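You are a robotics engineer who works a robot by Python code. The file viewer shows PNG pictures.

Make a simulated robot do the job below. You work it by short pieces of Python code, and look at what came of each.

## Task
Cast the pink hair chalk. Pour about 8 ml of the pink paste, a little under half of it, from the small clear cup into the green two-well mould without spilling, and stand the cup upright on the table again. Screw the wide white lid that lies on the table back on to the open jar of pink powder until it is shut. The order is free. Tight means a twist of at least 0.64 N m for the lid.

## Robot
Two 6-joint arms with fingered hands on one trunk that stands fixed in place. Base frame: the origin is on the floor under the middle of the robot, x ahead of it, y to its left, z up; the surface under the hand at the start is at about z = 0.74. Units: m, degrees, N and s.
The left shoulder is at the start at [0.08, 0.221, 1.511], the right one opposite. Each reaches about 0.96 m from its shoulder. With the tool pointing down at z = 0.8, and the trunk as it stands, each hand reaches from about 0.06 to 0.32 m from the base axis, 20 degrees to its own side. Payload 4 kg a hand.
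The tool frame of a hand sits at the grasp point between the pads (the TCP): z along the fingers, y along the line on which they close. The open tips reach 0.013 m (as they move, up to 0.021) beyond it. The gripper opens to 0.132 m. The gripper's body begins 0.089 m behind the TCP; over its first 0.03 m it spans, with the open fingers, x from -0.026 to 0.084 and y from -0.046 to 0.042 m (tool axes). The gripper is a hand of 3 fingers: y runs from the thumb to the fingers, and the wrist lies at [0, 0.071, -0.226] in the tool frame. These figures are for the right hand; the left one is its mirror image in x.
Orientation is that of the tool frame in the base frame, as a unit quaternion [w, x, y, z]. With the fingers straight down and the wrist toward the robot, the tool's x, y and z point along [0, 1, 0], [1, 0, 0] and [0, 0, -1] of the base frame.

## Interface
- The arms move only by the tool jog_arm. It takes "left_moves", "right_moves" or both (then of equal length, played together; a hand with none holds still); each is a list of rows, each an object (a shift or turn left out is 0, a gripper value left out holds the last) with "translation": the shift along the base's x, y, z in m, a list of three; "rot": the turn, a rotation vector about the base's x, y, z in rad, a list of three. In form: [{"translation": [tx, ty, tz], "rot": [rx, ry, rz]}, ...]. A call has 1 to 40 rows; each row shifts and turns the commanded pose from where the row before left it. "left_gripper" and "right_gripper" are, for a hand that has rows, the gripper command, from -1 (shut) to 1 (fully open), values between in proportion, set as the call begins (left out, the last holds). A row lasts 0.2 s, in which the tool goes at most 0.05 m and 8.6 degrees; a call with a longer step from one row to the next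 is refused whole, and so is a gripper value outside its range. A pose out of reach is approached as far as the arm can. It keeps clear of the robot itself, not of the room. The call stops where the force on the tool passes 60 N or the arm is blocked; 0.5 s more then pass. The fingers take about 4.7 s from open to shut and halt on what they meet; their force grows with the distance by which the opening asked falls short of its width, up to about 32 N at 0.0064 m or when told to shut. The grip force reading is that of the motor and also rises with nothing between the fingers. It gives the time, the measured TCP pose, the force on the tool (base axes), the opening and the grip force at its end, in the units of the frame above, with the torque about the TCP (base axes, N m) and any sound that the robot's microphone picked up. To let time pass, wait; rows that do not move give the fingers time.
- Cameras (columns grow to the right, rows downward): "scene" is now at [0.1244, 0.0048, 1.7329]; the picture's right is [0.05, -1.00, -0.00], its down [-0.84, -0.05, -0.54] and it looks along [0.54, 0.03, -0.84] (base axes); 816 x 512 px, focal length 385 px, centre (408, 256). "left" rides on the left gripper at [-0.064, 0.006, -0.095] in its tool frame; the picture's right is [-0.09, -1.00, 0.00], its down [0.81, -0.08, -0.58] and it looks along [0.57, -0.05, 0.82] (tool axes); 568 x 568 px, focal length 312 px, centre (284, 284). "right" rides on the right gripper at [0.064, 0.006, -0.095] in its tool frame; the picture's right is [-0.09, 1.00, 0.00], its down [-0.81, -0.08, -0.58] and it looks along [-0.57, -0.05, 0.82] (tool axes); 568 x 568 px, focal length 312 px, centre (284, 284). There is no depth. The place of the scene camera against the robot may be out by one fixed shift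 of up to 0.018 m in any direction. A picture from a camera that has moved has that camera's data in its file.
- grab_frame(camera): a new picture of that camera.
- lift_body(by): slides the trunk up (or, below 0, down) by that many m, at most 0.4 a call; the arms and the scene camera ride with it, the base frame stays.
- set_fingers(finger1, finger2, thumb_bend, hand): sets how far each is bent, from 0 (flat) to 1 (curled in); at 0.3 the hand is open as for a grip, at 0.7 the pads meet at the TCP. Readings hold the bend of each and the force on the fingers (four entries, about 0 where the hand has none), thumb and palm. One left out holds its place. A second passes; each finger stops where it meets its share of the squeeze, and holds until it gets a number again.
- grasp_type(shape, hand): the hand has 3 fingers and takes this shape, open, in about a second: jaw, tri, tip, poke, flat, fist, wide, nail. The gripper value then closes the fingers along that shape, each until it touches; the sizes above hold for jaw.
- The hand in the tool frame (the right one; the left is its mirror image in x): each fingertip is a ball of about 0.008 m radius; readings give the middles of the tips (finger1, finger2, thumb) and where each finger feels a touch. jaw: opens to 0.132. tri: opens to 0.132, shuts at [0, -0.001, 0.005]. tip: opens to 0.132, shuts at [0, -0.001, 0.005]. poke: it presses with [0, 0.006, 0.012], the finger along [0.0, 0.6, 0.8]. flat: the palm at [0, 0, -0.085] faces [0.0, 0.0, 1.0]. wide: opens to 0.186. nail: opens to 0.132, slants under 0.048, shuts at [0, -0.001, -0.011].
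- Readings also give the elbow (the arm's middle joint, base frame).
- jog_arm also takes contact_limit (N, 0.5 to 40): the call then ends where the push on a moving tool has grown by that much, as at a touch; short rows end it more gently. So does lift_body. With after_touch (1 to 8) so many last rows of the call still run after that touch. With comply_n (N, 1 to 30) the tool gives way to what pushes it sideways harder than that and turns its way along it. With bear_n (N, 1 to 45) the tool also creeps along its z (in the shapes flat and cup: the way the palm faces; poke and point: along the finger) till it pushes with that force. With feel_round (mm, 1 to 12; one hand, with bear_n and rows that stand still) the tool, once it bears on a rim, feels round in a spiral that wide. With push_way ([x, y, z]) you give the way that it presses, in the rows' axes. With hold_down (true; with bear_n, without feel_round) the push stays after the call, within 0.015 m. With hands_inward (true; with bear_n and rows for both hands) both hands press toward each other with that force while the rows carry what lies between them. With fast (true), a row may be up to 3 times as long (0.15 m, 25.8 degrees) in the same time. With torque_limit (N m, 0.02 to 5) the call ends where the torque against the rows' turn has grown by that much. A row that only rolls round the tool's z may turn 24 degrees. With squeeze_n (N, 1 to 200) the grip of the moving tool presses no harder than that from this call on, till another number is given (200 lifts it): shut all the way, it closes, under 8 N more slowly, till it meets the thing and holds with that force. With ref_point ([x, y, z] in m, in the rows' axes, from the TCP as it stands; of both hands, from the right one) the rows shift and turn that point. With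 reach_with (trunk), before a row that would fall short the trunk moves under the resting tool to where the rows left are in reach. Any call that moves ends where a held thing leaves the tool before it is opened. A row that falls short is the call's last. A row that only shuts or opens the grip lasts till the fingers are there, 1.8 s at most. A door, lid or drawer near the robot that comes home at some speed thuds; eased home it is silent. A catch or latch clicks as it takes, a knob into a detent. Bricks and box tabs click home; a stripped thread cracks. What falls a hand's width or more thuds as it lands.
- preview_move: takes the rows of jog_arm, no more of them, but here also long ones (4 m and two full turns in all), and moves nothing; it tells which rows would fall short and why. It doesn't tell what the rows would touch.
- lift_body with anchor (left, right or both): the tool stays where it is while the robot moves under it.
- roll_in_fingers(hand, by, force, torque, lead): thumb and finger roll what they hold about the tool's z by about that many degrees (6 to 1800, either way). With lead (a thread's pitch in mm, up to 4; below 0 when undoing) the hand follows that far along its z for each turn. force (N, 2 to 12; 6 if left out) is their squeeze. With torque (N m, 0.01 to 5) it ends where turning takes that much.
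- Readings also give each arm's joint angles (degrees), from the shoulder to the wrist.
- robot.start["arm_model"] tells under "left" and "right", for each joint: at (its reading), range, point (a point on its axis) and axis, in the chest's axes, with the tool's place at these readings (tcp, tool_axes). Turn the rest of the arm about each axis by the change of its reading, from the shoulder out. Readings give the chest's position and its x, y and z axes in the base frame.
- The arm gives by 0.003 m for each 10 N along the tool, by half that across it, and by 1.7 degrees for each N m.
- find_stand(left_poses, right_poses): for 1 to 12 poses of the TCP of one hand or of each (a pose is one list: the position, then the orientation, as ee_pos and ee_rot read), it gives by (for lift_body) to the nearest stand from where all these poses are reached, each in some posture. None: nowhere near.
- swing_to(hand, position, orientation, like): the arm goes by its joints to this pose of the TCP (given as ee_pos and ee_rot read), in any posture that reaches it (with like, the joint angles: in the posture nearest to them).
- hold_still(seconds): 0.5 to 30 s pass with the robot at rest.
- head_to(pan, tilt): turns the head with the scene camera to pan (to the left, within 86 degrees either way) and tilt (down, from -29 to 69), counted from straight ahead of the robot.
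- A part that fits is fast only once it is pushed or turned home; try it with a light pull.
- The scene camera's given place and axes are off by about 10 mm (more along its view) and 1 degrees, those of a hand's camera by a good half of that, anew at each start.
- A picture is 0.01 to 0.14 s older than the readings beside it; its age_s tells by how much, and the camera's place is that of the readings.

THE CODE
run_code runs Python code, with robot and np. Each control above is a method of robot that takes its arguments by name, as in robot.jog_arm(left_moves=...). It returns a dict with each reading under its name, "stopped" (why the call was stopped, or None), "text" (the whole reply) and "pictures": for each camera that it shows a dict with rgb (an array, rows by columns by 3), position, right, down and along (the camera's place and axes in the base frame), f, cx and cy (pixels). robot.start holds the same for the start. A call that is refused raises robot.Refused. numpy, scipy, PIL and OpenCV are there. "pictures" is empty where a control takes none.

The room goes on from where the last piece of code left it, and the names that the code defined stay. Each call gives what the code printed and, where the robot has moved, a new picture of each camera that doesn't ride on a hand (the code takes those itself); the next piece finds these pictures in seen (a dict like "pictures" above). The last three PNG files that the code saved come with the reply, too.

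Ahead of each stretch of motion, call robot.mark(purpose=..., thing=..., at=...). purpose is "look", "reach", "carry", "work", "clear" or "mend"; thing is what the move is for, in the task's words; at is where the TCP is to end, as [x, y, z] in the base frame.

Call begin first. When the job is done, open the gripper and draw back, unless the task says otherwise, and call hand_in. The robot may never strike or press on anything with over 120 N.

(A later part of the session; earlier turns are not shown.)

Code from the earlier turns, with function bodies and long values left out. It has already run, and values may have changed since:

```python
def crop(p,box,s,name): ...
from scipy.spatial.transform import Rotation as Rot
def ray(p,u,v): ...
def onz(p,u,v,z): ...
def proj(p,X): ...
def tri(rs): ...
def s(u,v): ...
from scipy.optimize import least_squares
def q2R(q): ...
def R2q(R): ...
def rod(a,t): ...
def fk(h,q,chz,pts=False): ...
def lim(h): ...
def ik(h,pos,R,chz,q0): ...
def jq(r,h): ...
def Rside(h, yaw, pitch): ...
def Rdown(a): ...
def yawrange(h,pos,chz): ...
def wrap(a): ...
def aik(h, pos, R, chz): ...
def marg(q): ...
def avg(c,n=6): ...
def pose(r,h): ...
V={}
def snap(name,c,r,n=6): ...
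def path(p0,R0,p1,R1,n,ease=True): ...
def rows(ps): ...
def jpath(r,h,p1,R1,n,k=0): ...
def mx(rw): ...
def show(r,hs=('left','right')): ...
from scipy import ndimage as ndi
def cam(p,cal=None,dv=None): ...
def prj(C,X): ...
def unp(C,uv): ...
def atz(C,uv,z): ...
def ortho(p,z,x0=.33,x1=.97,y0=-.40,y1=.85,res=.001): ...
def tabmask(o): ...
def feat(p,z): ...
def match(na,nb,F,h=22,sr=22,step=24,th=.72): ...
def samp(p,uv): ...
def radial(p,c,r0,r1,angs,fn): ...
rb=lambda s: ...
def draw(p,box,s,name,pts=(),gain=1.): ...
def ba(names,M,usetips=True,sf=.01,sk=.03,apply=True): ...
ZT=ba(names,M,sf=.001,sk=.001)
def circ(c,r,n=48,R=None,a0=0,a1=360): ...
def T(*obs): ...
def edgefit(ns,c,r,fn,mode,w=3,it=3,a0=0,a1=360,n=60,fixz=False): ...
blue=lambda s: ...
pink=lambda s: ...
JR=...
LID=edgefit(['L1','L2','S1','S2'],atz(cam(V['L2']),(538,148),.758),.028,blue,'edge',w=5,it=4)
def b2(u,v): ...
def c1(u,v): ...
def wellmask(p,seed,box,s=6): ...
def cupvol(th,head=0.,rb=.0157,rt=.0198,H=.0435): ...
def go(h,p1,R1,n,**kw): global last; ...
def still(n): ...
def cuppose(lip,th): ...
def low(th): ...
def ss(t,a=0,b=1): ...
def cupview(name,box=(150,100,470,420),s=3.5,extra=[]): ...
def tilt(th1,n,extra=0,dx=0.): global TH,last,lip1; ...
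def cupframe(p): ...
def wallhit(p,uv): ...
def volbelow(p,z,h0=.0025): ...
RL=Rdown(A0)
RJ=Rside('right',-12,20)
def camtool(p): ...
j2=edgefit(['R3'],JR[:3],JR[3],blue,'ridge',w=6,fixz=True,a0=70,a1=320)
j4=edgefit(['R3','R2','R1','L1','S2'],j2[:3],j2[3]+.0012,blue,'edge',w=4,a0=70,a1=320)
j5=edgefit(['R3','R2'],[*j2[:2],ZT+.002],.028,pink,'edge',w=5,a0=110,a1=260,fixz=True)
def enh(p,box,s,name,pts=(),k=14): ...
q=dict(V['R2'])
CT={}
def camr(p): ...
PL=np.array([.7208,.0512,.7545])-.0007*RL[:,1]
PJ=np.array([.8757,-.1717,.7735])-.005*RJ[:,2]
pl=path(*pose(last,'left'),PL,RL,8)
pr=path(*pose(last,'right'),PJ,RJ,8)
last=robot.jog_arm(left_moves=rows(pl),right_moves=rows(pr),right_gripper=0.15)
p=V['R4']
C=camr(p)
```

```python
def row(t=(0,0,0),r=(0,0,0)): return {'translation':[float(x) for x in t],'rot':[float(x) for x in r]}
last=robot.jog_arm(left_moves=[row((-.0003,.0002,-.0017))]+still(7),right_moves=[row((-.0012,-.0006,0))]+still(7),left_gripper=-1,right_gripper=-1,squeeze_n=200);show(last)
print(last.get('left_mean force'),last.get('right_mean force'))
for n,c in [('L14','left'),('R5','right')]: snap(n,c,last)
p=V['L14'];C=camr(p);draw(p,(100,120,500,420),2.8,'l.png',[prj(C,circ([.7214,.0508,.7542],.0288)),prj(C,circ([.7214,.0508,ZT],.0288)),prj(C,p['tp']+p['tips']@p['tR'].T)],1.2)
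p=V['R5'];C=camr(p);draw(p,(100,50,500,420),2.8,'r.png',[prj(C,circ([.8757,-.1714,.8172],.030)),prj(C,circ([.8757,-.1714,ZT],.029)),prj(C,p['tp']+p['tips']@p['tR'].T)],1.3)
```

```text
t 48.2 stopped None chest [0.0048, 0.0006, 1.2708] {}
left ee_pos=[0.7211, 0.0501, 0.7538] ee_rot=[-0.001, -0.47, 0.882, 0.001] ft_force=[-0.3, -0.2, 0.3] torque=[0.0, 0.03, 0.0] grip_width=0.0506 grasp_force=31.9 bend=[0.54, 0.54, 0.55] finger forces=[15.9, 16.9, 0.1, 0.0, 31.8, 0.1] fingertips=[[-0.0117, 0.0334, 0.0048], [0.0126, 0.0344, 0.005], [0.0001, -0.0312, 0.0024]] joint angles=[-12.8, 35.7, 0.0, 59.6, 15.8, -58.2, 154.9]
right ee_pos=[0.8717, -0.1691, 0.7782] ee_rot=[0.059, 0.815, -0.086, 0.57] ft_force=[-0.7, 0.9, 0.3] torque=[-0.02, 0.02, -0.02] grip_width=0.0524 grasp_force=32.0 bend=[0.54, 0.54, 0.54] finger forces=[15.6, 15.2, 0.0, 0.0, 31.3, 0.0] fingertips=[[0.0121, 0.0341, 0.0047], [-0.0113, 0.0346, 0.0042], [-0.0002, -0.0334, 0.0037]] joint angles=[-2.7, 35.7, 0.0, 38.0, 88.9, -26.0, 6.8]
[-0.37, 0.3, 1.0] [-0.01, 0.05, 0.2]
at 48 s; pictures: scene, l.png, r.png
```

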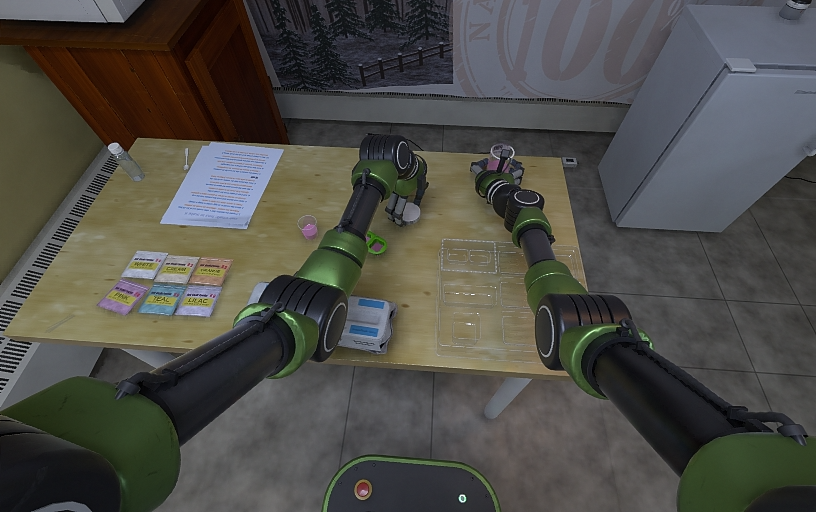

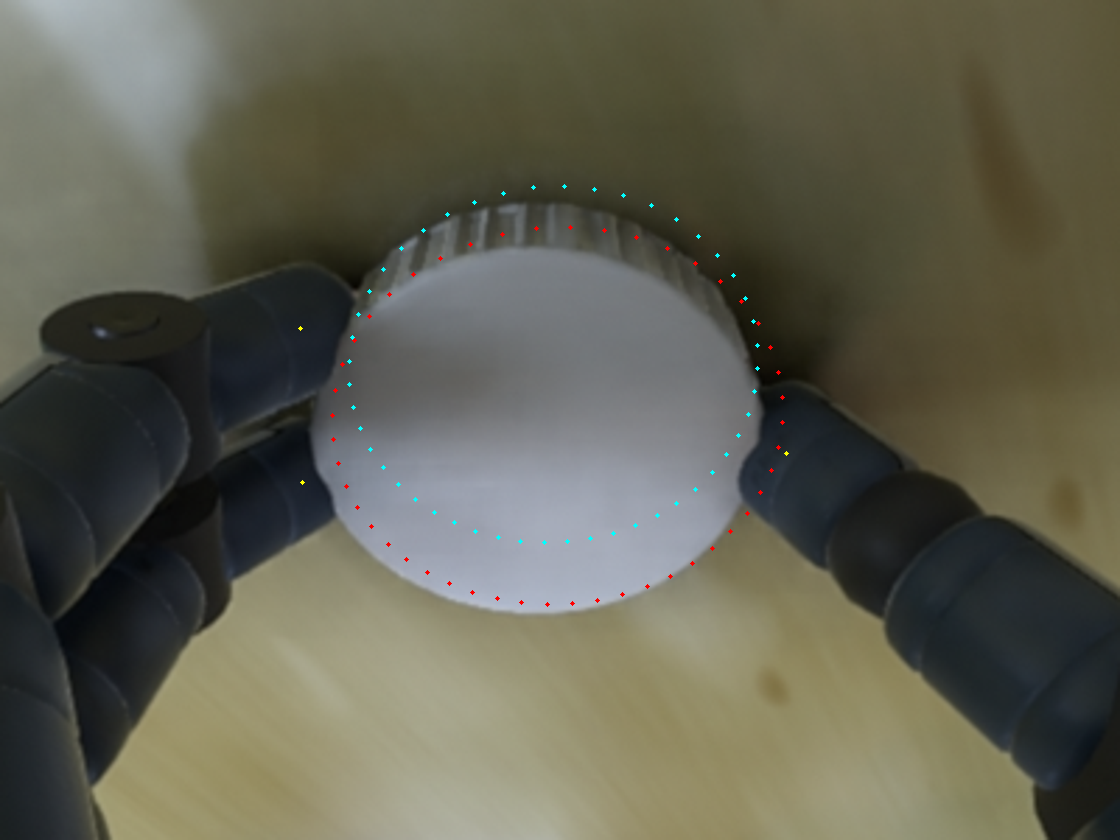

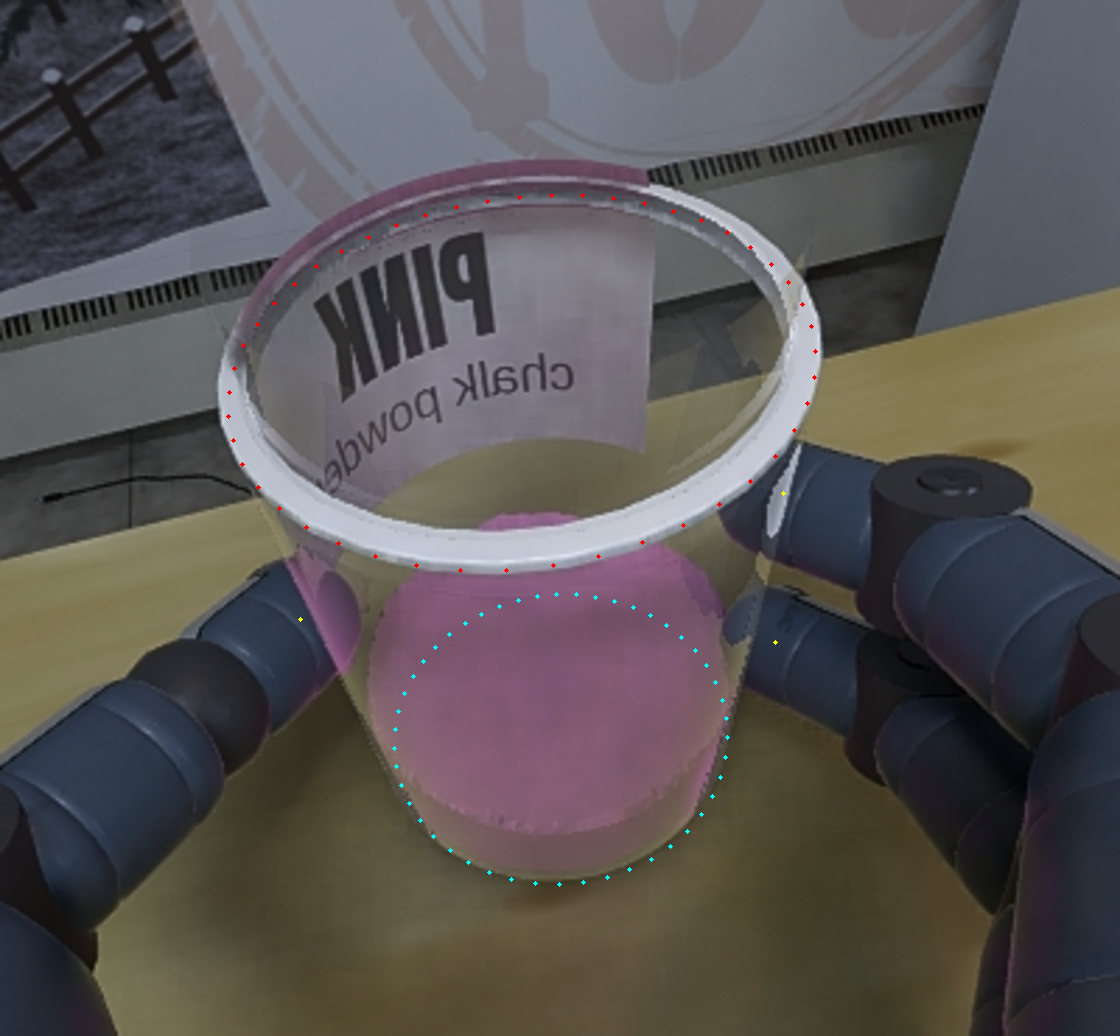

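```python
def basis(nv):
    nv=nv/np.linalg.norm(nv);y=np.array([0,1.,0]);y=y-nv*(y@nv);y/=np.linalg.norm(y);return np.c_[np.cross(y,nv),y,nv]
def edges(p,C,c,nv,r,fn,w,a0=0,a1=360,n=72):
    B=basis(nv);uv=prj(C,circ(c,r,n,B,a0,a1));t=prj(C,circ(c,r,n,B,a0+.1,a1+.1))-uv
    nn=np.c_[t[:,1],-t[:,0]];nn/=np.linalg.norm(nn,axis=1,keepdims=True);nn*=np.sign(((uv-prj(C,c))*nn).sum(1))[:,None]
    s=np.arange(-w,w,.1);v=fn(samp(p,uv[:,None]+nn[:,None]*s[None,:,None]))
    g=-ndi.gaussian_filter1d(v,7,axis=1,order=1,mode='nearest');k=g.argmax(1);ok=(k>3)&(k<len(s)-4)&(g.max(1)>.25*np.median(g.max(1)))
    return (uv+nn*s[k][:,None])[ok]
def cres(C,u,c,nv,r):
    o,d=unp(C,u);X=o+d*(((c-o)@nv)/(d@nv))[:,None];e=X-c;l=np.linalg.norm(e,axis=1)
    return np.linalg.norm(prj(C,c+e/l[:,None]*r)-u,axis=1)*np.sign(l-r)
def fit5(p,C,c,nv,r,fn,w=8,a0=0,a1=360,mode='pose'):
    c=np.array(c,float);nv=np.array(nv,float)
    for ww in [w,w,3,3]:
        u=edges(p,C,c,nv,r,fn,ww,a0,a1);B=basis(nv)
        def un(x):
            if mode=='pose': n_=B@np.r_[x[3:5],1];return c+x[:3],n_/np.linalg.norm(n_),r
            if mode=='pos': return c+x[:3],nv,r
            return c+B[:,:2]@x[:2],nv,r+x[2]
        s=least_squares(lambda x:cres(C,u,*un(x)),np.zeros(5 if mode=='pose' else 3),loss='cauchy',f_scale=.3 if ww==3 else 1.5,x_scale=.001);c,nv,r=un(s.x)
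    print('c',c,'n',nv,'r',round(r,5),'res',np.median(np.abs(s.fun)).round(2),len(u));return c,nv,r
p=V['L13'];fit5(p,CT['left'],[0,0,.002],[0,0,1],.0288,blue,mode='r');fit5(p,CT['left'],[0,0,.002],[0,0,1],.0286,blue)
p=V['L14'];LT=fit5(p,CT['left'],[0,.002,0],[0,0,1],.0286,blue)
for n in ['R4','R5']:
    p=V[n];up=p['tR'].T@[0,0,1.]
    ring=fit5(p,CT['right'],p['tR'].T@(np.array([.8752,-.1714,.818])-p['tp']),up,.0297,blue,w=6,a0=-105,a1=150,mode='r')
    ring=fit5(p,CT['right'],ring[0],up,.0297,blue,w=4,a0=-105,a1=150)
    print(up)
    draw(p,(100,50,500,420),2.8,n+'.png',[prj(CT['right'],circ(ring[0],ring[2],48,basis(ring[1]))),edges(p,CT['right'],*ring,blue,3,-105,150)],1.3)
```

```text
c [0.0001 0.0013 0.002 ] n [0. 0. 1.] r 0.02871 res 0.2 72
c [0.0001 0.0014 0.0021] n [ 0.0133 -0.0061  0.9999] r 0.0286 res 0.12 72
c [ 0.0011  0.003  -0.0013] n [-0.0151 -0.0341  0.9993] r 0.0286 res 0.11 70
c [ 0.0405  0.0006 -0.0112] n [ 0.9392 -0.0019 -0.3432] r 0.02954 res 0.26 70
c [ 0.0402  0.0006 -0.0108] n [ 0.9312  0.0045 -0.3645] r 0.0297 res 0.19 70
[ 0.9392 -0.0019 -0.3432]
c [ 0.0392  0.0014 -0.0088] n [ 0.9392 -0.0019 -0.3432] r 0.03082 res 0.62 71
c [ 0.0401  0.0014 -0.0119] n [ 0.9211  0.0134 -0.3892] r 0.0297 res 0.17 70
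[ 0.9392 -0.0019 -0.3432]
at 48 s; pictures: R4.png, R5.png
```

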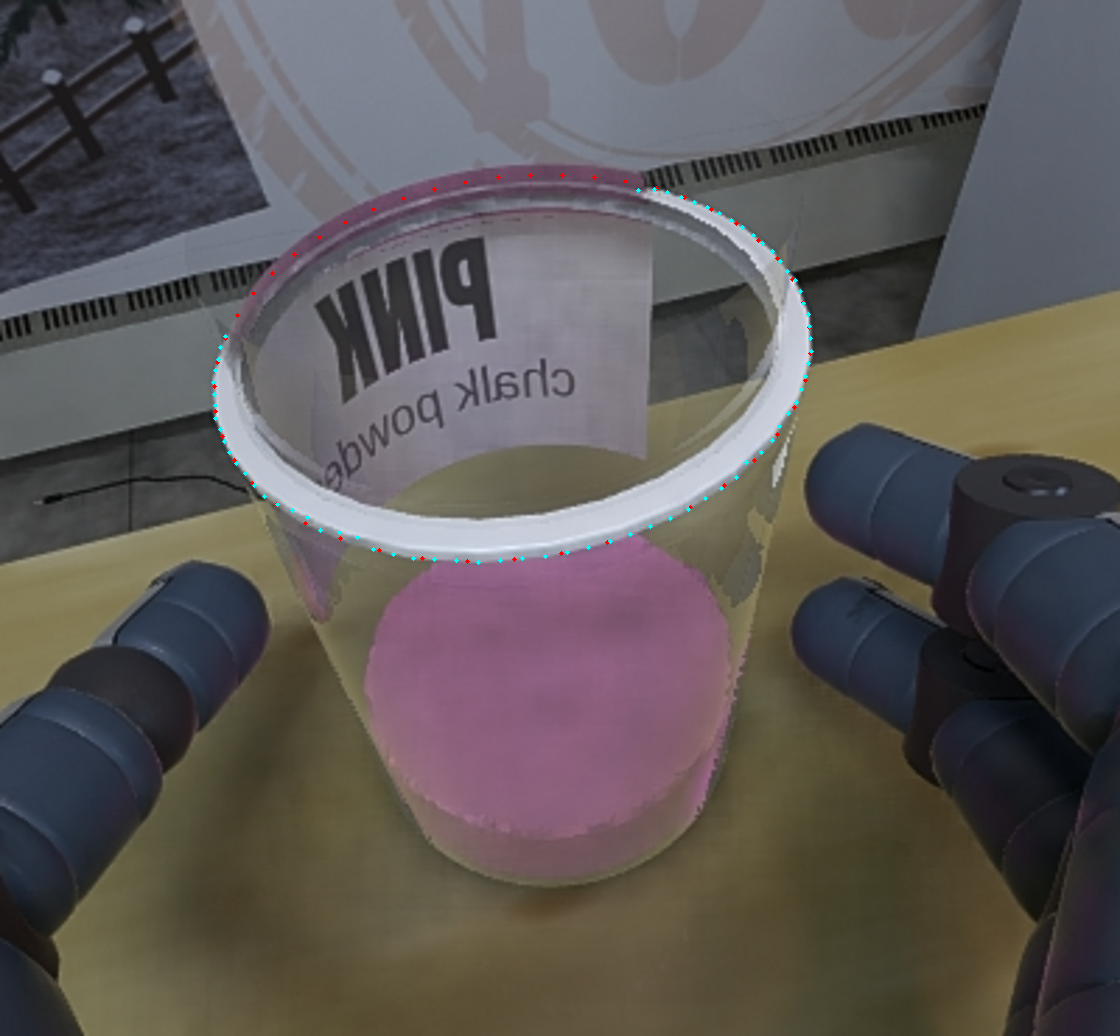

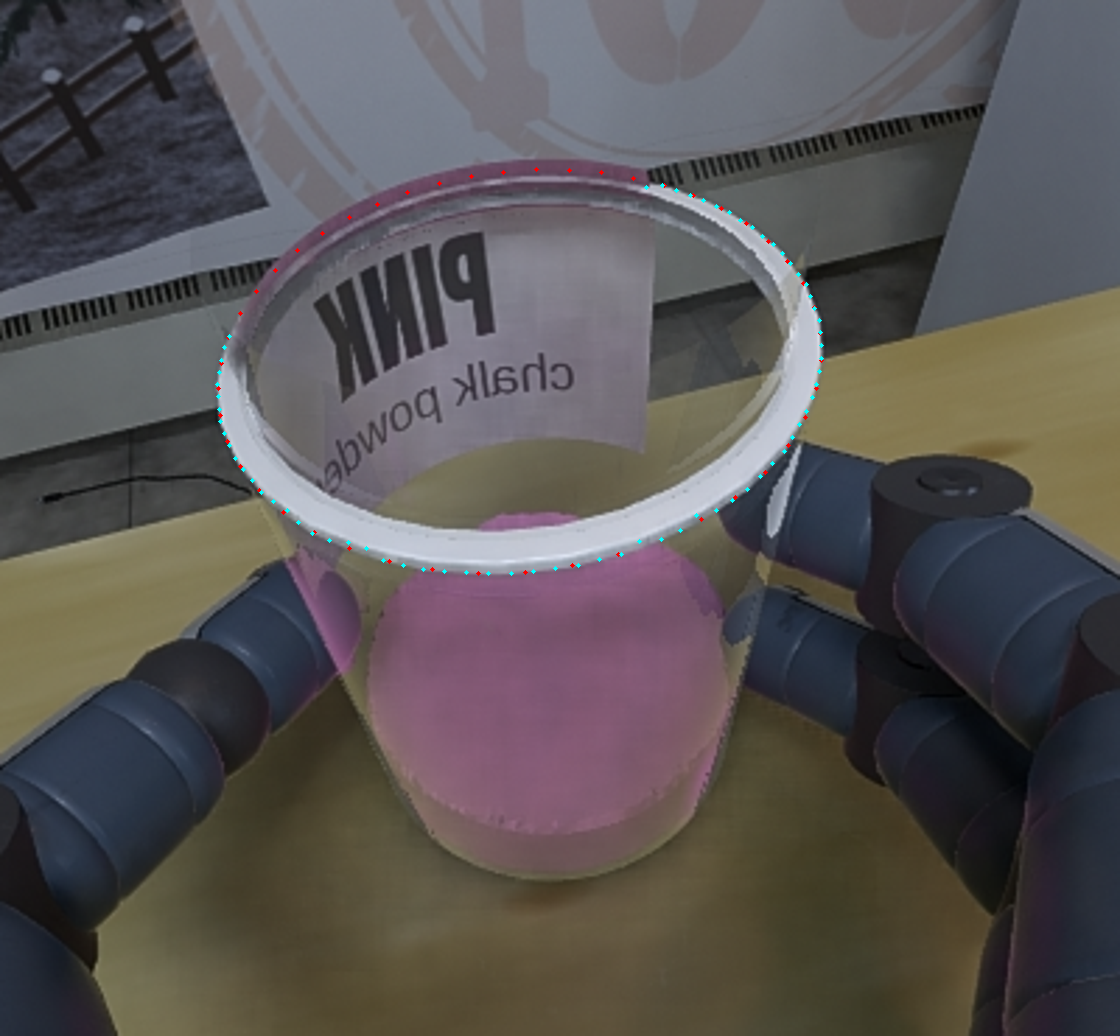

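```python
def align(a,b):
    a=a/np.linalg.norm(a);b=np.array(b,float);b/=np.linalg.norm(b);c=np.cross(a,b);s=np.linalg.norm(c)
    return rod(c/s,np.arctan2(s,a@b)) if s>1e-9 else np.eye(3)
p0,R0=pose(last,'left');q0,Q0=pose(last,'right');QJ0,RJ0=q0.copy(),Q0.copy()
RING_T=np.array([.0404,.0014,-.0123]);JN_T=np.array([.9295,.007,-.368]);JN_T/=np.linalg.norm(JN_T)
LID_T=np.array([.0011,.003,-.0013]);LN_T=np.array([-.02,-.028,1.]);LN_T/=np.linalg.norm(LN_T)
RC=np.array([.68,0.,.862])
Q1=Rside('right',12,20);Q1=align(Q1@JN_T,[0,0,1])@Q1;q1=RC-Q1@RING_T
R1=Rdown(146);R1=align(R1@LN_T,[0,0,-1])@R1;p1=RC+[0,0,.014+.014+.014]-R1@LID_T
pl=[];pr=[]
rvl=Rot.from_matrix(R1@R0.T).as_rotvec();rvr=Rot.from_matrix(Q1@Q0.T).as_rotvec()
for t in np.linspace(0,1,21):
    p=p0+(p1-p0)*ss(t,.15,.8);p[2]=p0[2]+(p1[2]+.008-p0[2])*ss(t,0,.62)-.008*ss(t,.8,1)
    pl.append((p,Rot.from_rotvec(rvl*ss(t,.2,.9)).as_matrix()@R0))
    q=q0+(q1-q0)*ss(t,.14,1);q[2]=q0[2]+(q1[2]-q0[2])*ss(t,0,.3)
    pr.append((q,Rot.from_rotvec(rvr*ss(t,.14,.9)).as_matrix()@Q0))
print([np.round(aik('right',*x,1.271)[0]).astype(int).tolist() for x in pr[::4]])
extra=[row((0,0,-.027))]+[row(r=(0,0,-np.radians(10)))]*10
print(robot.preview_move(left_moves=rows(pl)+extra,right_moves=rows(pr)+still(len(extra)))['text'])
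pv=robot.preview_move(left_moves=rows(pl),right_moves=rows(pr))['text']
if 'every row' in pv:
    robot.mark(purpose='carry',thing='wide white lid',at=p1.tolist())
    last=robot.jog_arm(left_moves=rows(pl),right_moves=rows(pr));show(last)
    for n,c in [('L15','left'),('R6','right')]: snap(n,c,last)
    draw(V['L15'],(0,0,568,568),2,'l.png',[],1.3);draw(V['R6'],(0,0,568,568),2,'r.png',[],1.3)
```

```text
[[-3, 37, 36, 91, -26, 4], [-3, 33, 48, 74, -28, 23], [-4, 25, 63, 65, -35, 34], [-7, 16, 77, 62, -43, 37], [-12, 9, 87, 60, -46, 39], [-15, 6, 91, 58, -45, 42]]
every row is in reach
left fingertips at the last pose, as now bent (base frame): [[0.715, 0.016, 0.872], [0.699, 0.033, 0.872], [0.661, -0.023, 0.873]]
right fingertips at the last pose, as now bent (base frame): [[0.692, -0.032, 0.827], [0.684, -0.035, 0.805], [0.672, 0.032, 0.816]]
t 53.2 stopped None chest [0.0031, 0.0006, 1.2706] {}
left ee_pos=[0.6836, -0.0012, 0.9032] ee_rot=[-0.013, -0.47, 0.882, 0.007] ft_force=[-0.2, 1.1, 0.1] torque=[0.02, 0.0, -0.01] grip_width=0.0506 grasp_force=32.1 bend=[0.54, 0.54, 0.55] finger forces=[15.9, 16.2, 0.0, 0.0, 31.4, 0.1] fingertips=[[-0.0117, 0.0334, 0.0048], [0.0126, 0.0344, 0.005], [0.0001, -0.0312, 0.0024]] joint angles=[-18.4, 37.9, 0.0, 81.4, 10.4, -81.9, 166.9]
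right ee_pos=[0.6749, 0.0001, 0.8183] ee_rot=[-0.054, 0.821, 0.09, 0.561] ft_force=[-0.4, 0.3, -0.9] torque=[-0.02, 0.02, 0.0] grip_width=0.0524 grasp_force=31.9 bend=[0.54, 0.54, 0.54] finger forces=[15.4, 14.8, 0.1, 0.0, 30.8, 0.1] fingertips=[[0.0121, 0.0341, 0.0047], [-0.0113, 0.0346, 0.0042], [-0.0002, -0.0334, 0.0037]] joint angles=[-15.1, 5.4, 0.0, 91.1, 58.6, -44.8, 41.3]
at 53 s; pictures: scene, l.png, r.png
```

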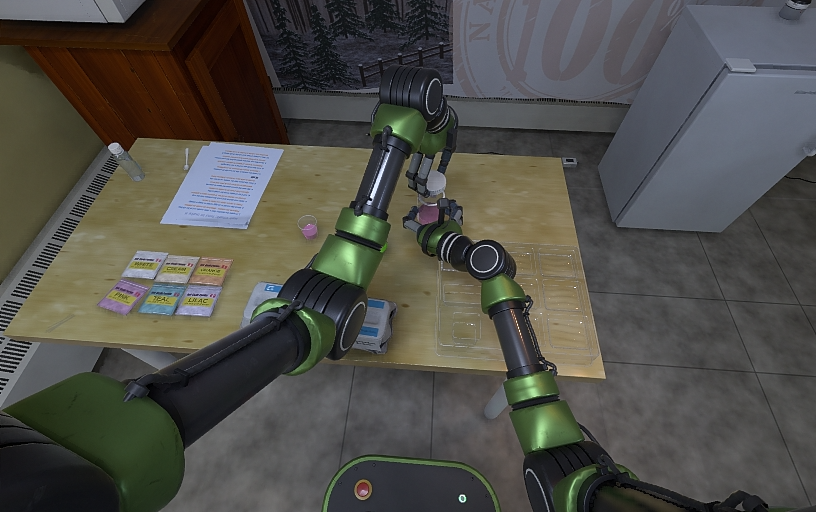

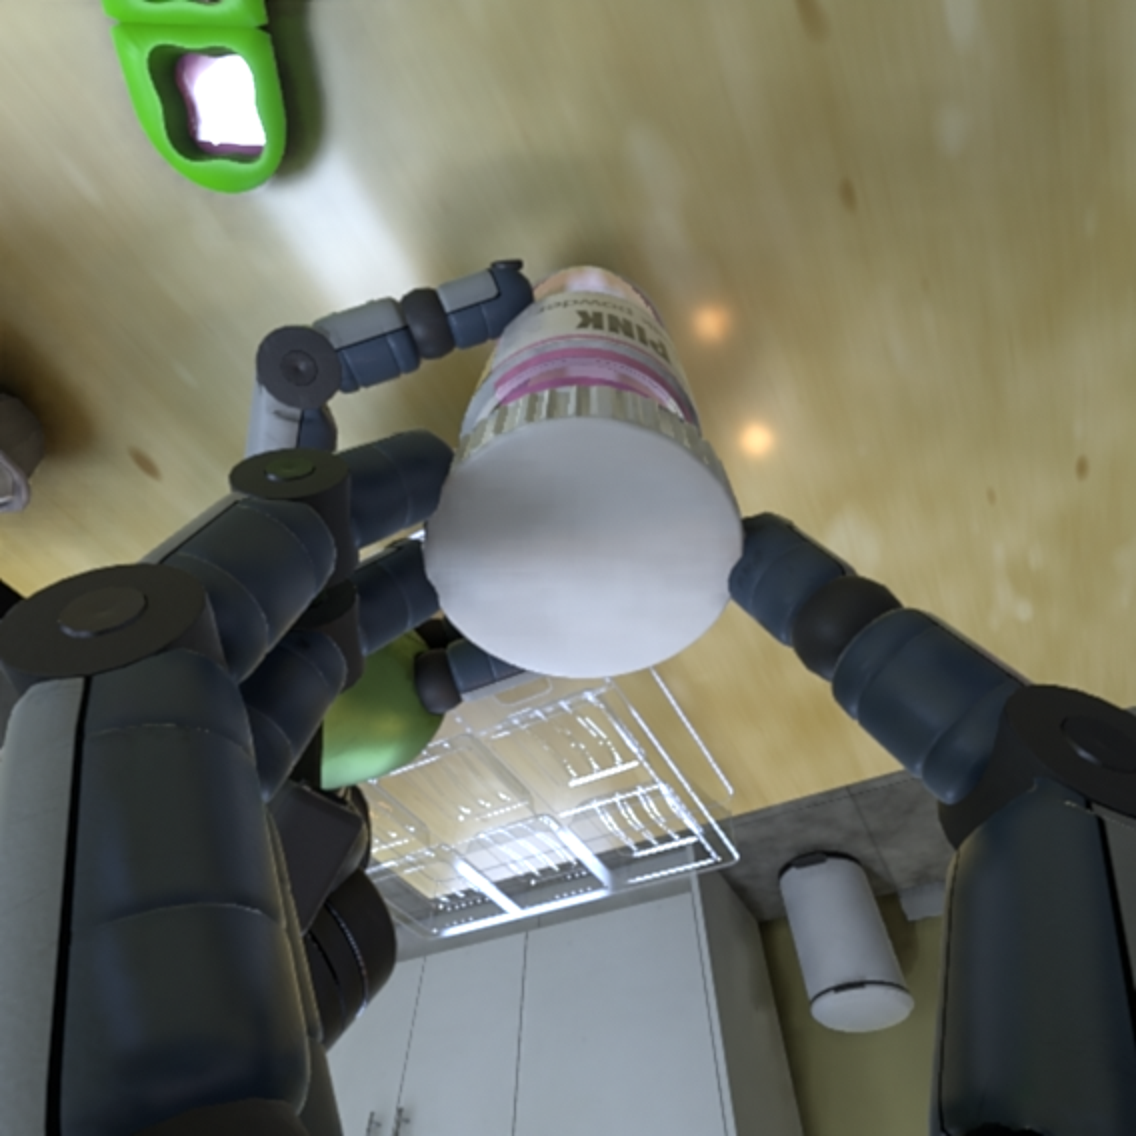

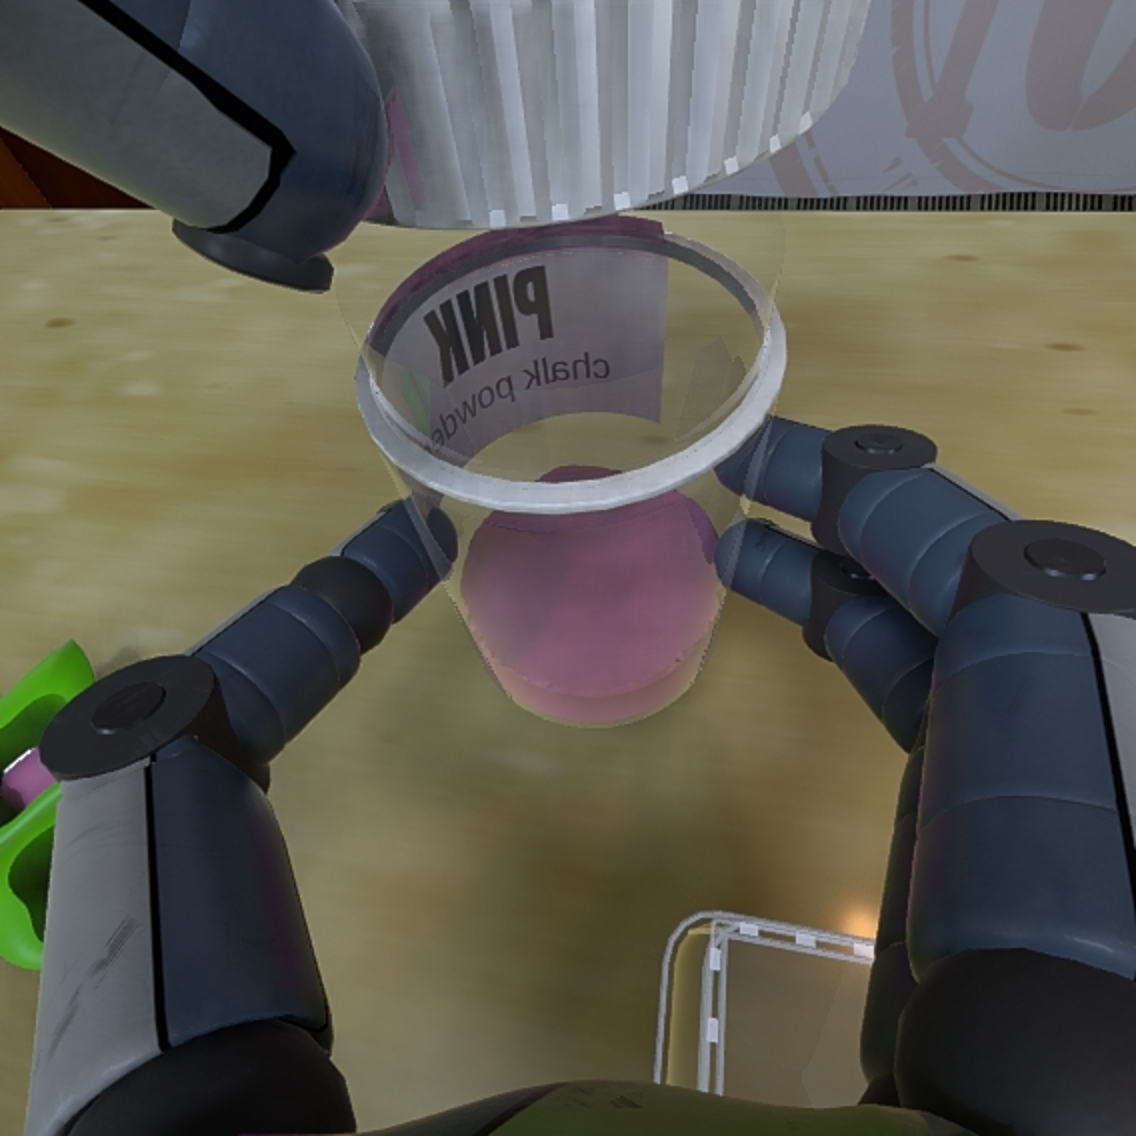

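```python
pL,pR=V['L15'],V['R6']
LT=fit5(pL,CT['left'],LID_T,LN_T,.0286,blue,w=4,a0=-60,a1=60,mode='pos')
u=edges(pL,CT['left'],LID_T,LN_T,.0286,blue,3);print(np.median(np.abs(cres(CT['left'],u,LID_T,np.array([-0.0151,-0.0341,0.9993]),.0286))))
ring=fit5(pR,CT['right'],RING_T,JN_T,.0297,blue,w=4,a0=-105,a1=150)
def overlay(pL,pR,off=np.zeros(3)):
    CL,CR=camr(pL),camr(pR);CL=(CL[0]+off,)+CL[1:]
    lc=pL['tp']+off+pL['tR']@LID_T;ln=pL['tR']@LN_T;rc=pR['tp']+pR['tR']@RING_T;jn=pR['tR']@JN_T
    print('lid',lc,ln,'ring',rc,jn,'d',lc-rc)
    sets=[circ(lc,.0286,48,basis(ln)),circ(lc+ln*.0138,.029,48,basis(ln)),circ(rc,.0297,48,basis(jn)),circ(rc-jn*.0765,.029,48,basis(jn)),circ(rc+jn*.0145,.0265,48,basis(jn)),np.r_[pR['tp']+pR['tips']@pR['tR'].T,pL['tp']+off+pL['tips']@pL['tR'].T]]
    draw(pL,(170,110,410,350),4.6,'l.png',[prj(CL,x) for x in sets],1.3)
    draw(pR,(60,0,480,380),2.9,'r.png',[prj(CR,x) for x in sets],1.4)
overlay(pL,pR)
```

```text
c [ 0.0005  0.0029 -0.002 ] n [-0.02   -0.028   0.9994] r 0.0286 res 0.11 72
0.24486906919988322
c [ 0.0402  0.0013 -0.0122] n [ 0.9133  0.0128 -0.407 ] r 0.0297 res 0.14 57
lid [ 0.6805 -0.0004  0.9046] [ 0.0048  0.0011 -1.    ] ring [ 0.6783 -0.0001  0.8604] [-0.0048  0.0044  1.    ] d [ 0.0022 -0.0004  0.0442]
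at 53 s; pictures: l.png, r.png
```

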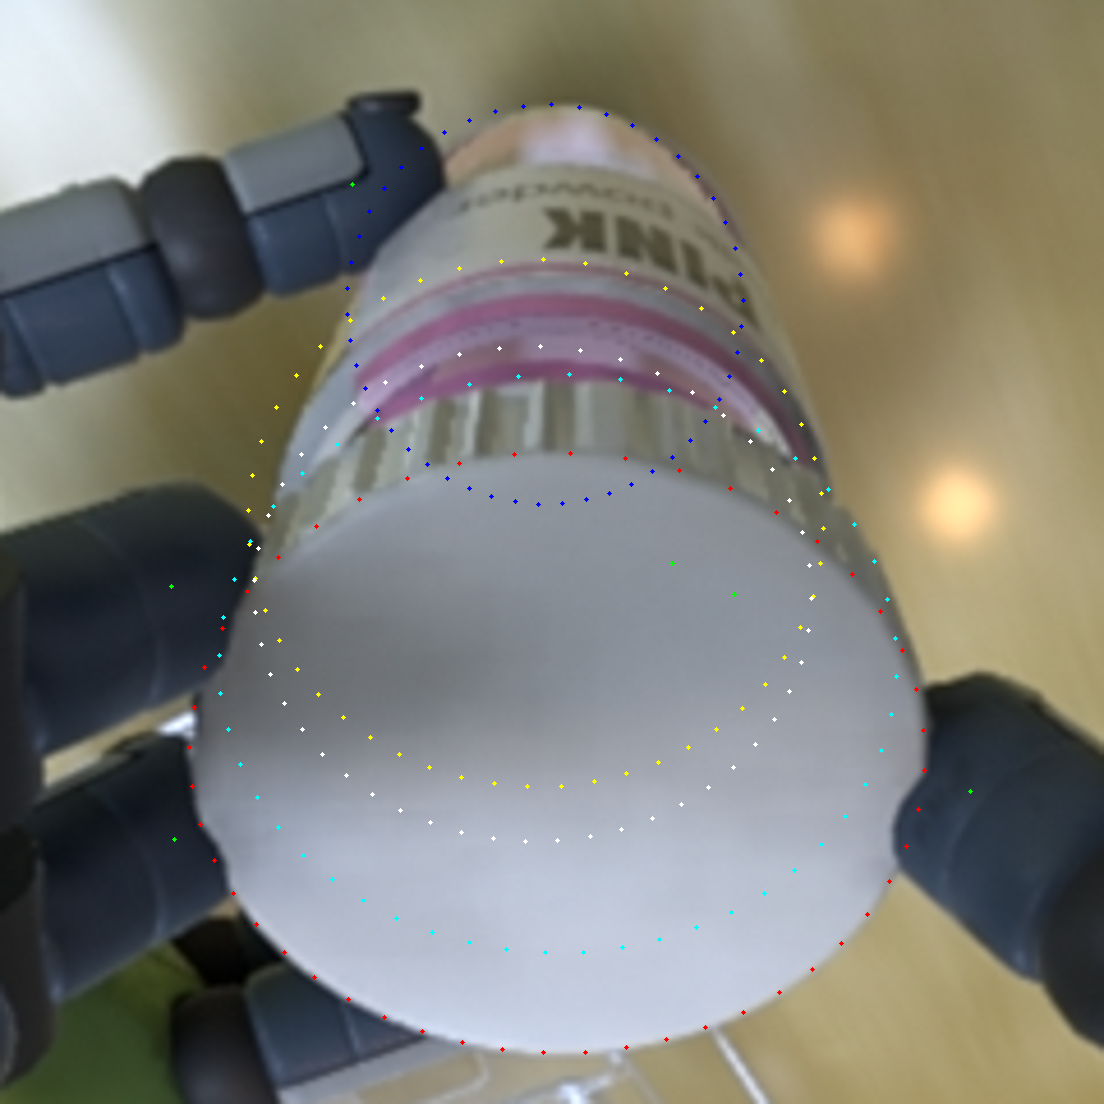

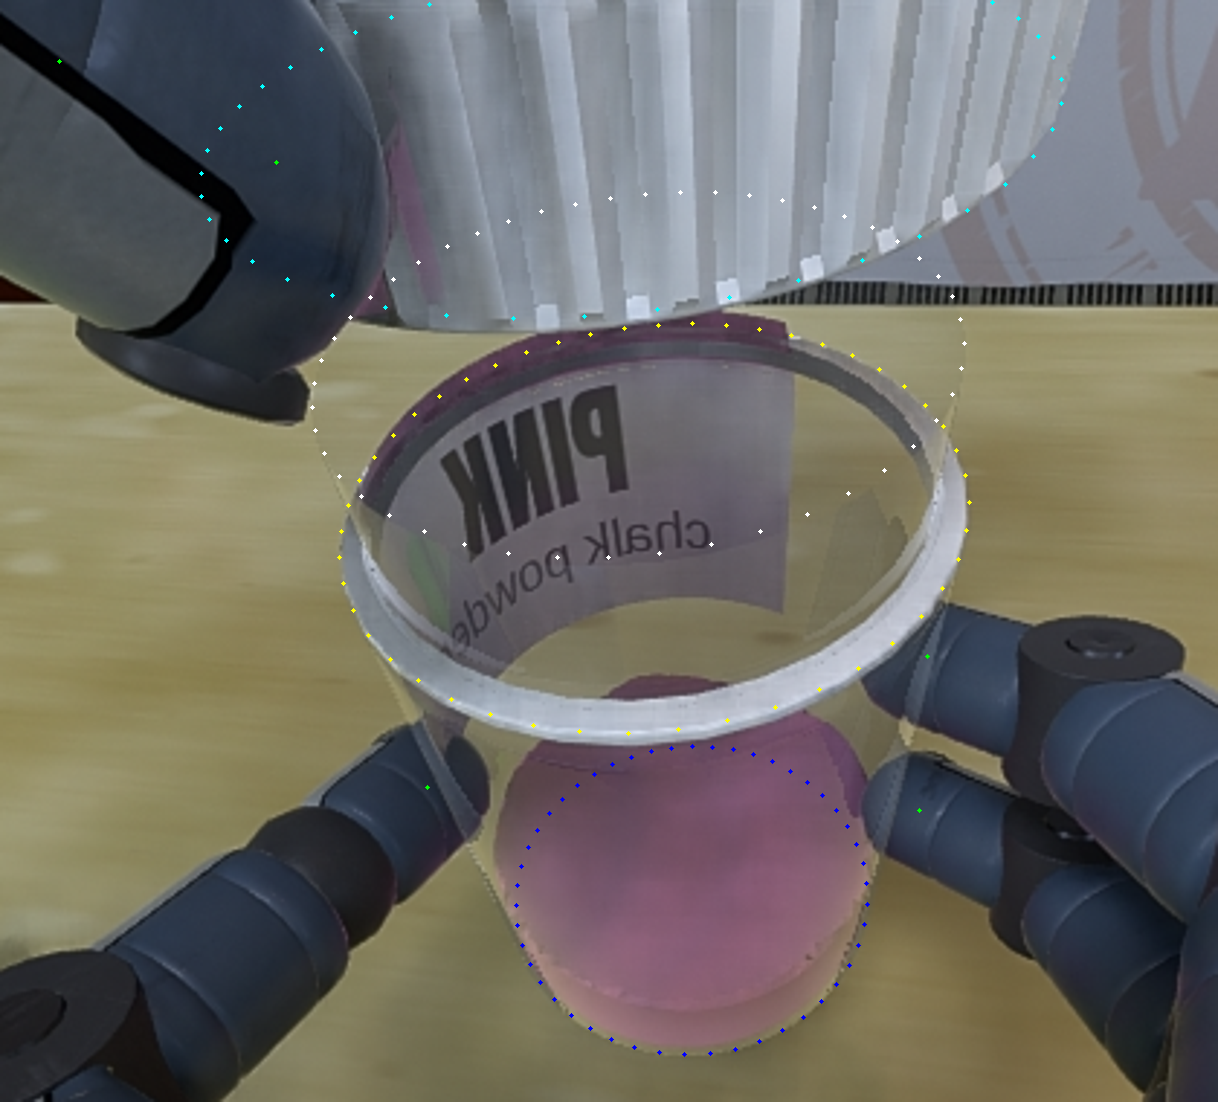

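```python
OFF=np.array([-.0014,.0002,0])
p0,R0=pose(last,'left')
robot.mark(purpose='carry',thing='wide white lid',at=(p0+[-.0008,.0003,-.027]).tolist())
last=robot.jog_arm(left_moves=[row((-.0003,.0001,-.0044))]*3+[row((0,0,-.0012))]*15,contact_limit=4);show(last)
for n,c in [('L16','left'),('R7','right')]: snap(n,c,last)
overlay(V['L16'],V['R7'],OFF)
```

```text
t 56.1 stopped stopped in row 12 (left hand): the force on the tool changed by as much as was asked; the commanded pose now lies on the row's line, as far along as the tool got chest [0.0031, 0.0006, 1.2706] {}
left ee_pos=[0.6836, -0.0008, 0.8848] ee_rot=[-0.014, -0.469, 0.883, 0.006] ft_force=[0.1, -0.2, 1.5] torque=[-0.08, -0.02, -0.02] grip_width=0.0503 grasp_force=32.0 bend=[0.54, 0.54, 0.55] finger forces=[16.0, 17.0, 0.0, 0.1, 32.0, 0.0] fingertips=[[-0.0117, 0.0334, 0.0048], [0.0126, 0.0344, 0.005], [0.0001, -0.0312, 0.0024]] joint angles=[-18.3, 36.7, 0.0, 80.2, 10.6, -79.4, 166.4]
right ee_pos=[0.6768, -0.0012, 0.817] ee_rot=[-0.056, 0.822, 0.088, 0.561] ft_force=[0.2, -0.1, -3.3] torque=[0.08, 0.07, 0.0] grip_width=0.0521 grasp_force=32.0 bend=[0.55, 0.54, 0.54] finger forces=[15.5, 14.6, 0.0, 0.1, 30.3, 0.0] fingertips=[[0.0121, 0.0341, 0.0047], [-0.0113, 0.0346, 0.0042], [-0.0002, -0.0334, 0.0037]] joint angles=[-15.0, 5.4, 0.0, 90.8, 59.1, -44.7, 40.9]
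lid [0.6791 0.0002 0.8862] [ 0.004  -0.0016 -1.    ] ring [ 0.6803 -0.0016  0.8591] [-0.0031 -0.001   1.    ] d [-0.0011  0.0018  0.0271]
at 56 s; pictures: scene, l.png, r.png
```

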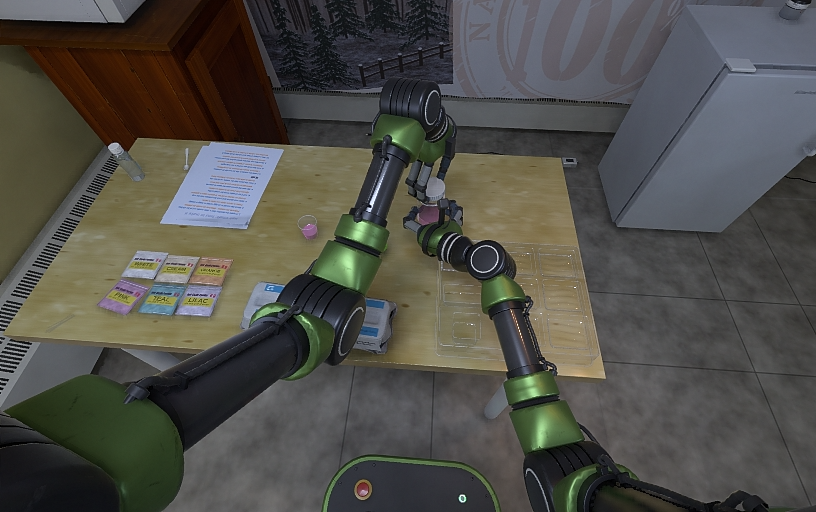

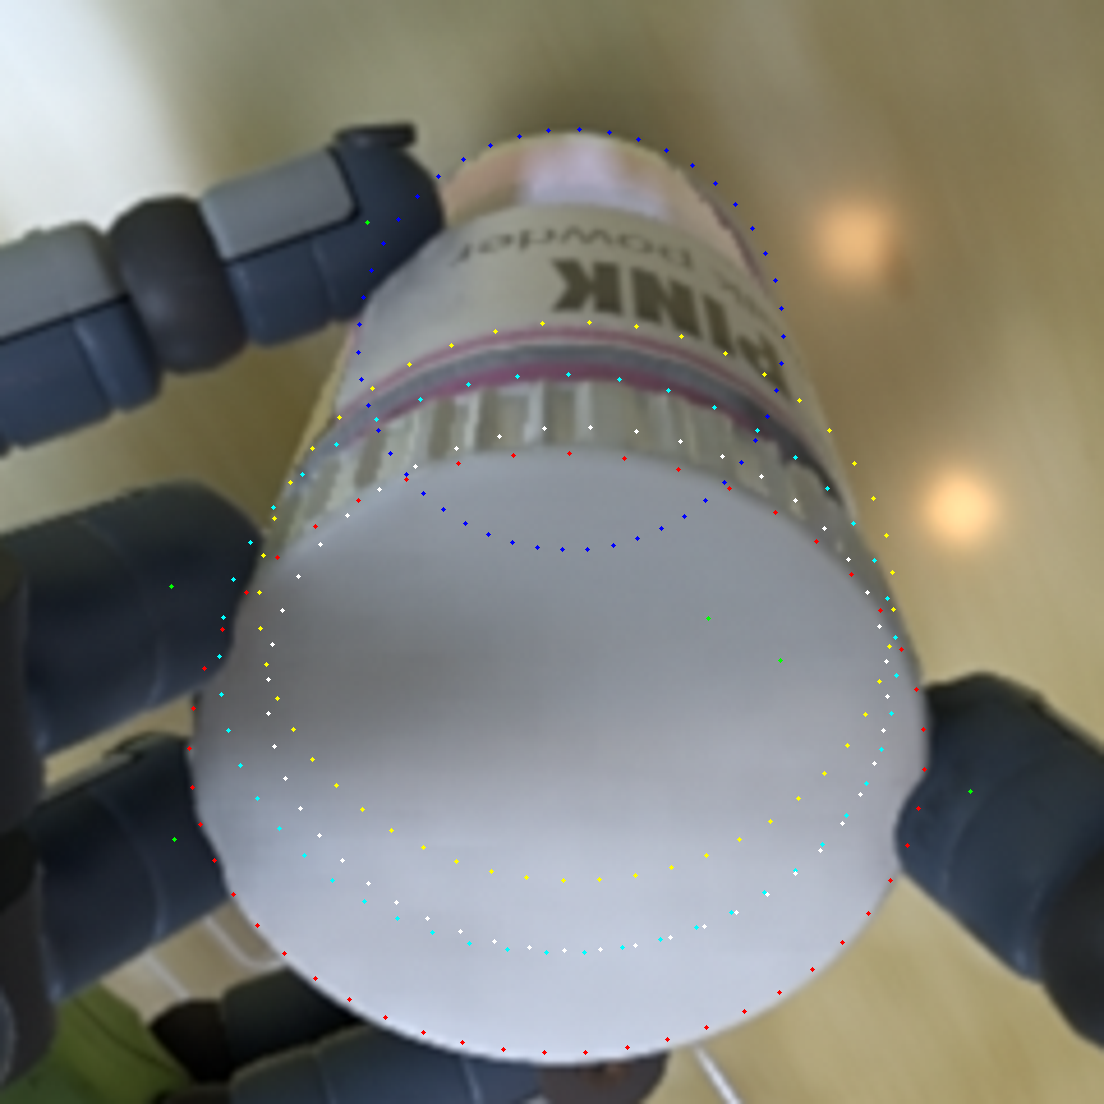

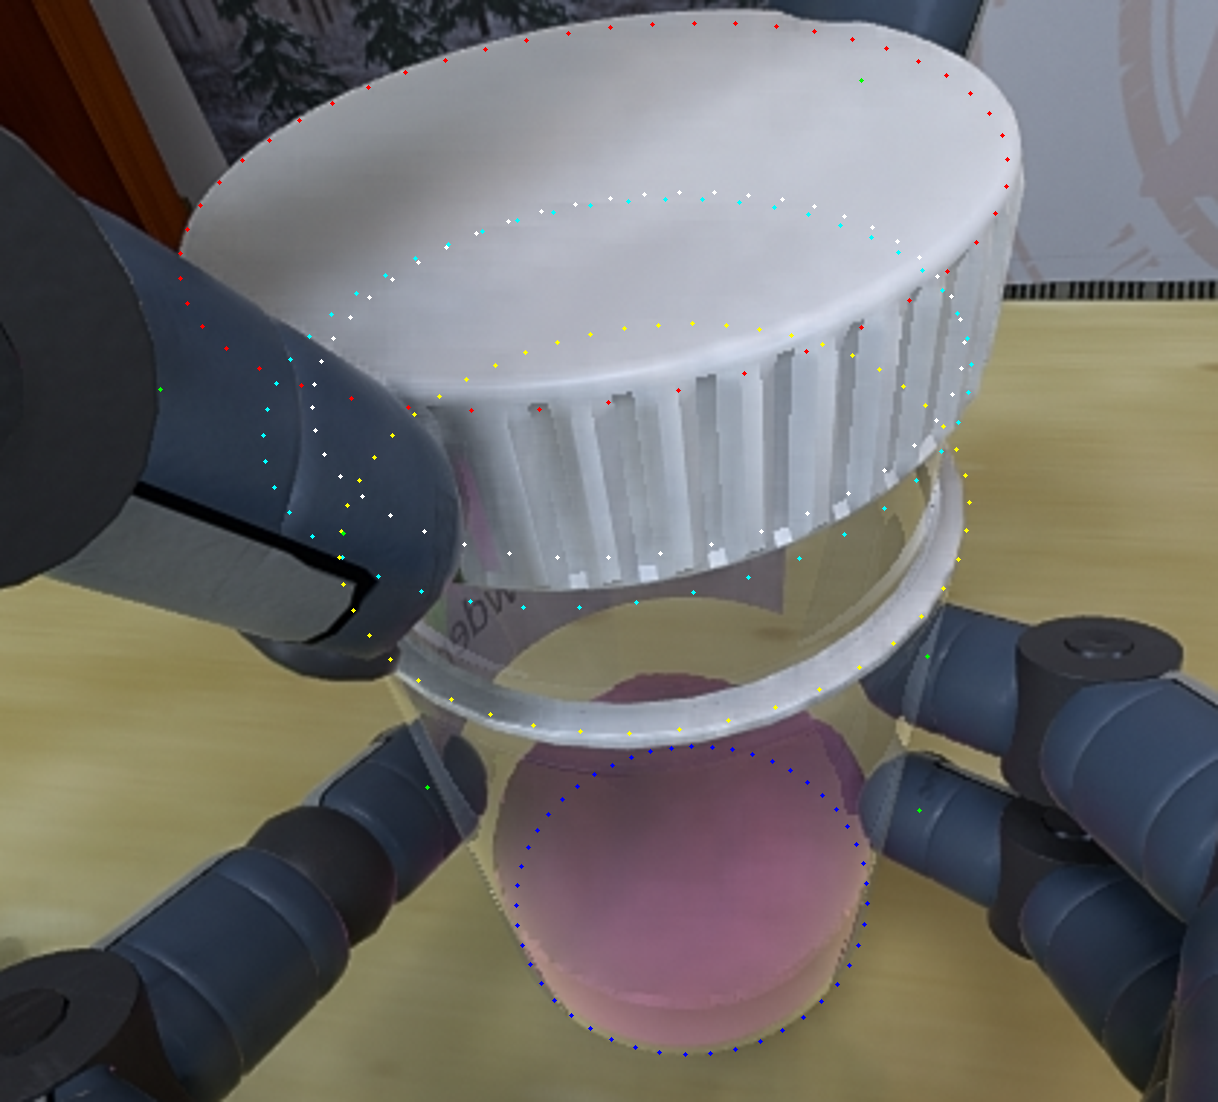

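```python
pR=V['R7'];pL=V['L16'];CR=CT['right']
LT=fit5(pL,CT['left'],LID_T,LN_T,.0286,blue,w=5)
def totool(p,X): return p['tR'].T@(X-p['tp'])
lc=totool(pR,pL['tp']+OFF+pL['tR']@LT[0]);ln=pR['tR'].T@pL['tR']@LT[1]
def lidfit(pR,lc,ln,name='r.png',top=(110,265),bot=(-25,60),H=.0135):
    up=-ln
    for w in [10,6,3]:
        ut=edges(pR,CR,lc,up,.0287,blue,w,*top);ub=edges(pR,CR,lc-up*H,up,.029,blue,w,*bot)
        B=basis(up)
        def un(x):
            n_=B@np.r_[x[3:5],1];return lc+x[:3],n_/np.linalg.norm(n_)
        def f(x):
            c,n_=un(x);return np.r_[cres(CR,ut,c,n_,.0287),cres(CR,ub,c-n_*H,n_,.029),(n_+ln)/.01]
        s=least_squares(f,np.zeros(5),loss='cauchy',f_scale=w/6,x_scale=.001);lc,up=un(s.x)
    print('lid in right tool',lc,up,np.median(np.abs(s.fun)))
    draw(pR,(60,0,480,380),2.9,name,[prj(CR,circ(lc,.0287,48,basis(up))),prj(CR,circ(lc-up*H,.029,48,basis(up))),np.r_[ut,ub]],1.4)
    return lc,up
lc2,up2=lidfit(pR,lc,ln)
ring=fit5(pR,CR,RING_T,JN_T,.0297,blue,w=4,a0=-50,a1=80,mode='pos')
ring=fit5(pR,CR,RING_T,[0.921,0.006,-0.389],.0297,blue,w=4,a0=-50,a1=80,mode='pos')
ring6=fit5(V['R6'],CR,RING_T,[0.921,0.006,-0.389],.0297,blue,w=4,a0=-105,a1=150,mode='pos')
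base=fit5(pR,CR,RING_T-JN_T*.075,[0.921,0.006,-0.389],.0285,pink,w=4,a0=-70,a1=70,mode='r')
ring4=fit5(V['R4'],CR,[ 0.0405,0.0006,-0.0112],[0.9392,-0.0019,-0.3432],.0297,blue,w=4,a0=-105,a1=150,mode='pos')
base4=fit5(V['R4'],CR,ring4[0]-ring4[1]*.075,ring4[1],.0285,pink,w=4,a0=-70,a1=70,mode='r')
for a,b in [(ring4,base4),(ring6,base)]: print((a[0]-b[0])/np.linalg.norm(a[0]-b[0]))
print('lid bottom - ring, base axes',pR['tR']@(lc2-up2*.0135-ring6[0]),'lid up',pR['tR']@up2,'jar up',pR['tR']@ring6[1])
q=dict(V['R6']);enh(q,(140,90,420,280),4,'a.png',[prj(CR,circ(ring6[0]+ring6[1]*.0145,.0265,24,basis(ring6[1])))],k=6)
```

```text
c [ 0.0012  0.0031 -0.0013] n [ 0.0212 -0.0437  0.9988] r 0.0286 res 0.19 67
lid in right tool [ 0.0662 -0.0002 -0.023 ] [ 0.9334 -0.0153 -0.3584] 0.15143332121317105
c [ 0.0385  0.0011 -0.0112] n [ 0.9298  0.007  -0.3681] r 0.0297 res 0.2 72
c [ 0.0392  0.0011 -0.0117] n [ 0.921  0.006 -0.389] r 0.0297 res 0.2 71
c [ 0.0398  0.0014 -0.0122] n [ 0.921  0.006 -0.389] r 0.0297 res 0.24 55
c [-0.029   0.0003  0.0162] n [ 0.921  0.006 -0.389] r 0.0289 res 0.11 72
c [ 0.0404  0.0006 -0.0107] n [ 0.9392 -0.0019 -0.3432] r 0.0297 res 0.26 70
c [-0.0301  0.0005  0.0148] n [ 0.9392 -0.0019 -0.3432] r 0.0287 res 0.19 72
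[ 0.9405  0.0018 -0.3398]
[ 0.9242  0.0142 -0.3816]
lid bottom - ring, base axes [-0.0008  0.0013  0.015 ] lid up [0.0024 0.0229 0.9997] jar up [-0.0255 -0.0047  0.9995]
at 56 s; pictures: r.png, a.png
```

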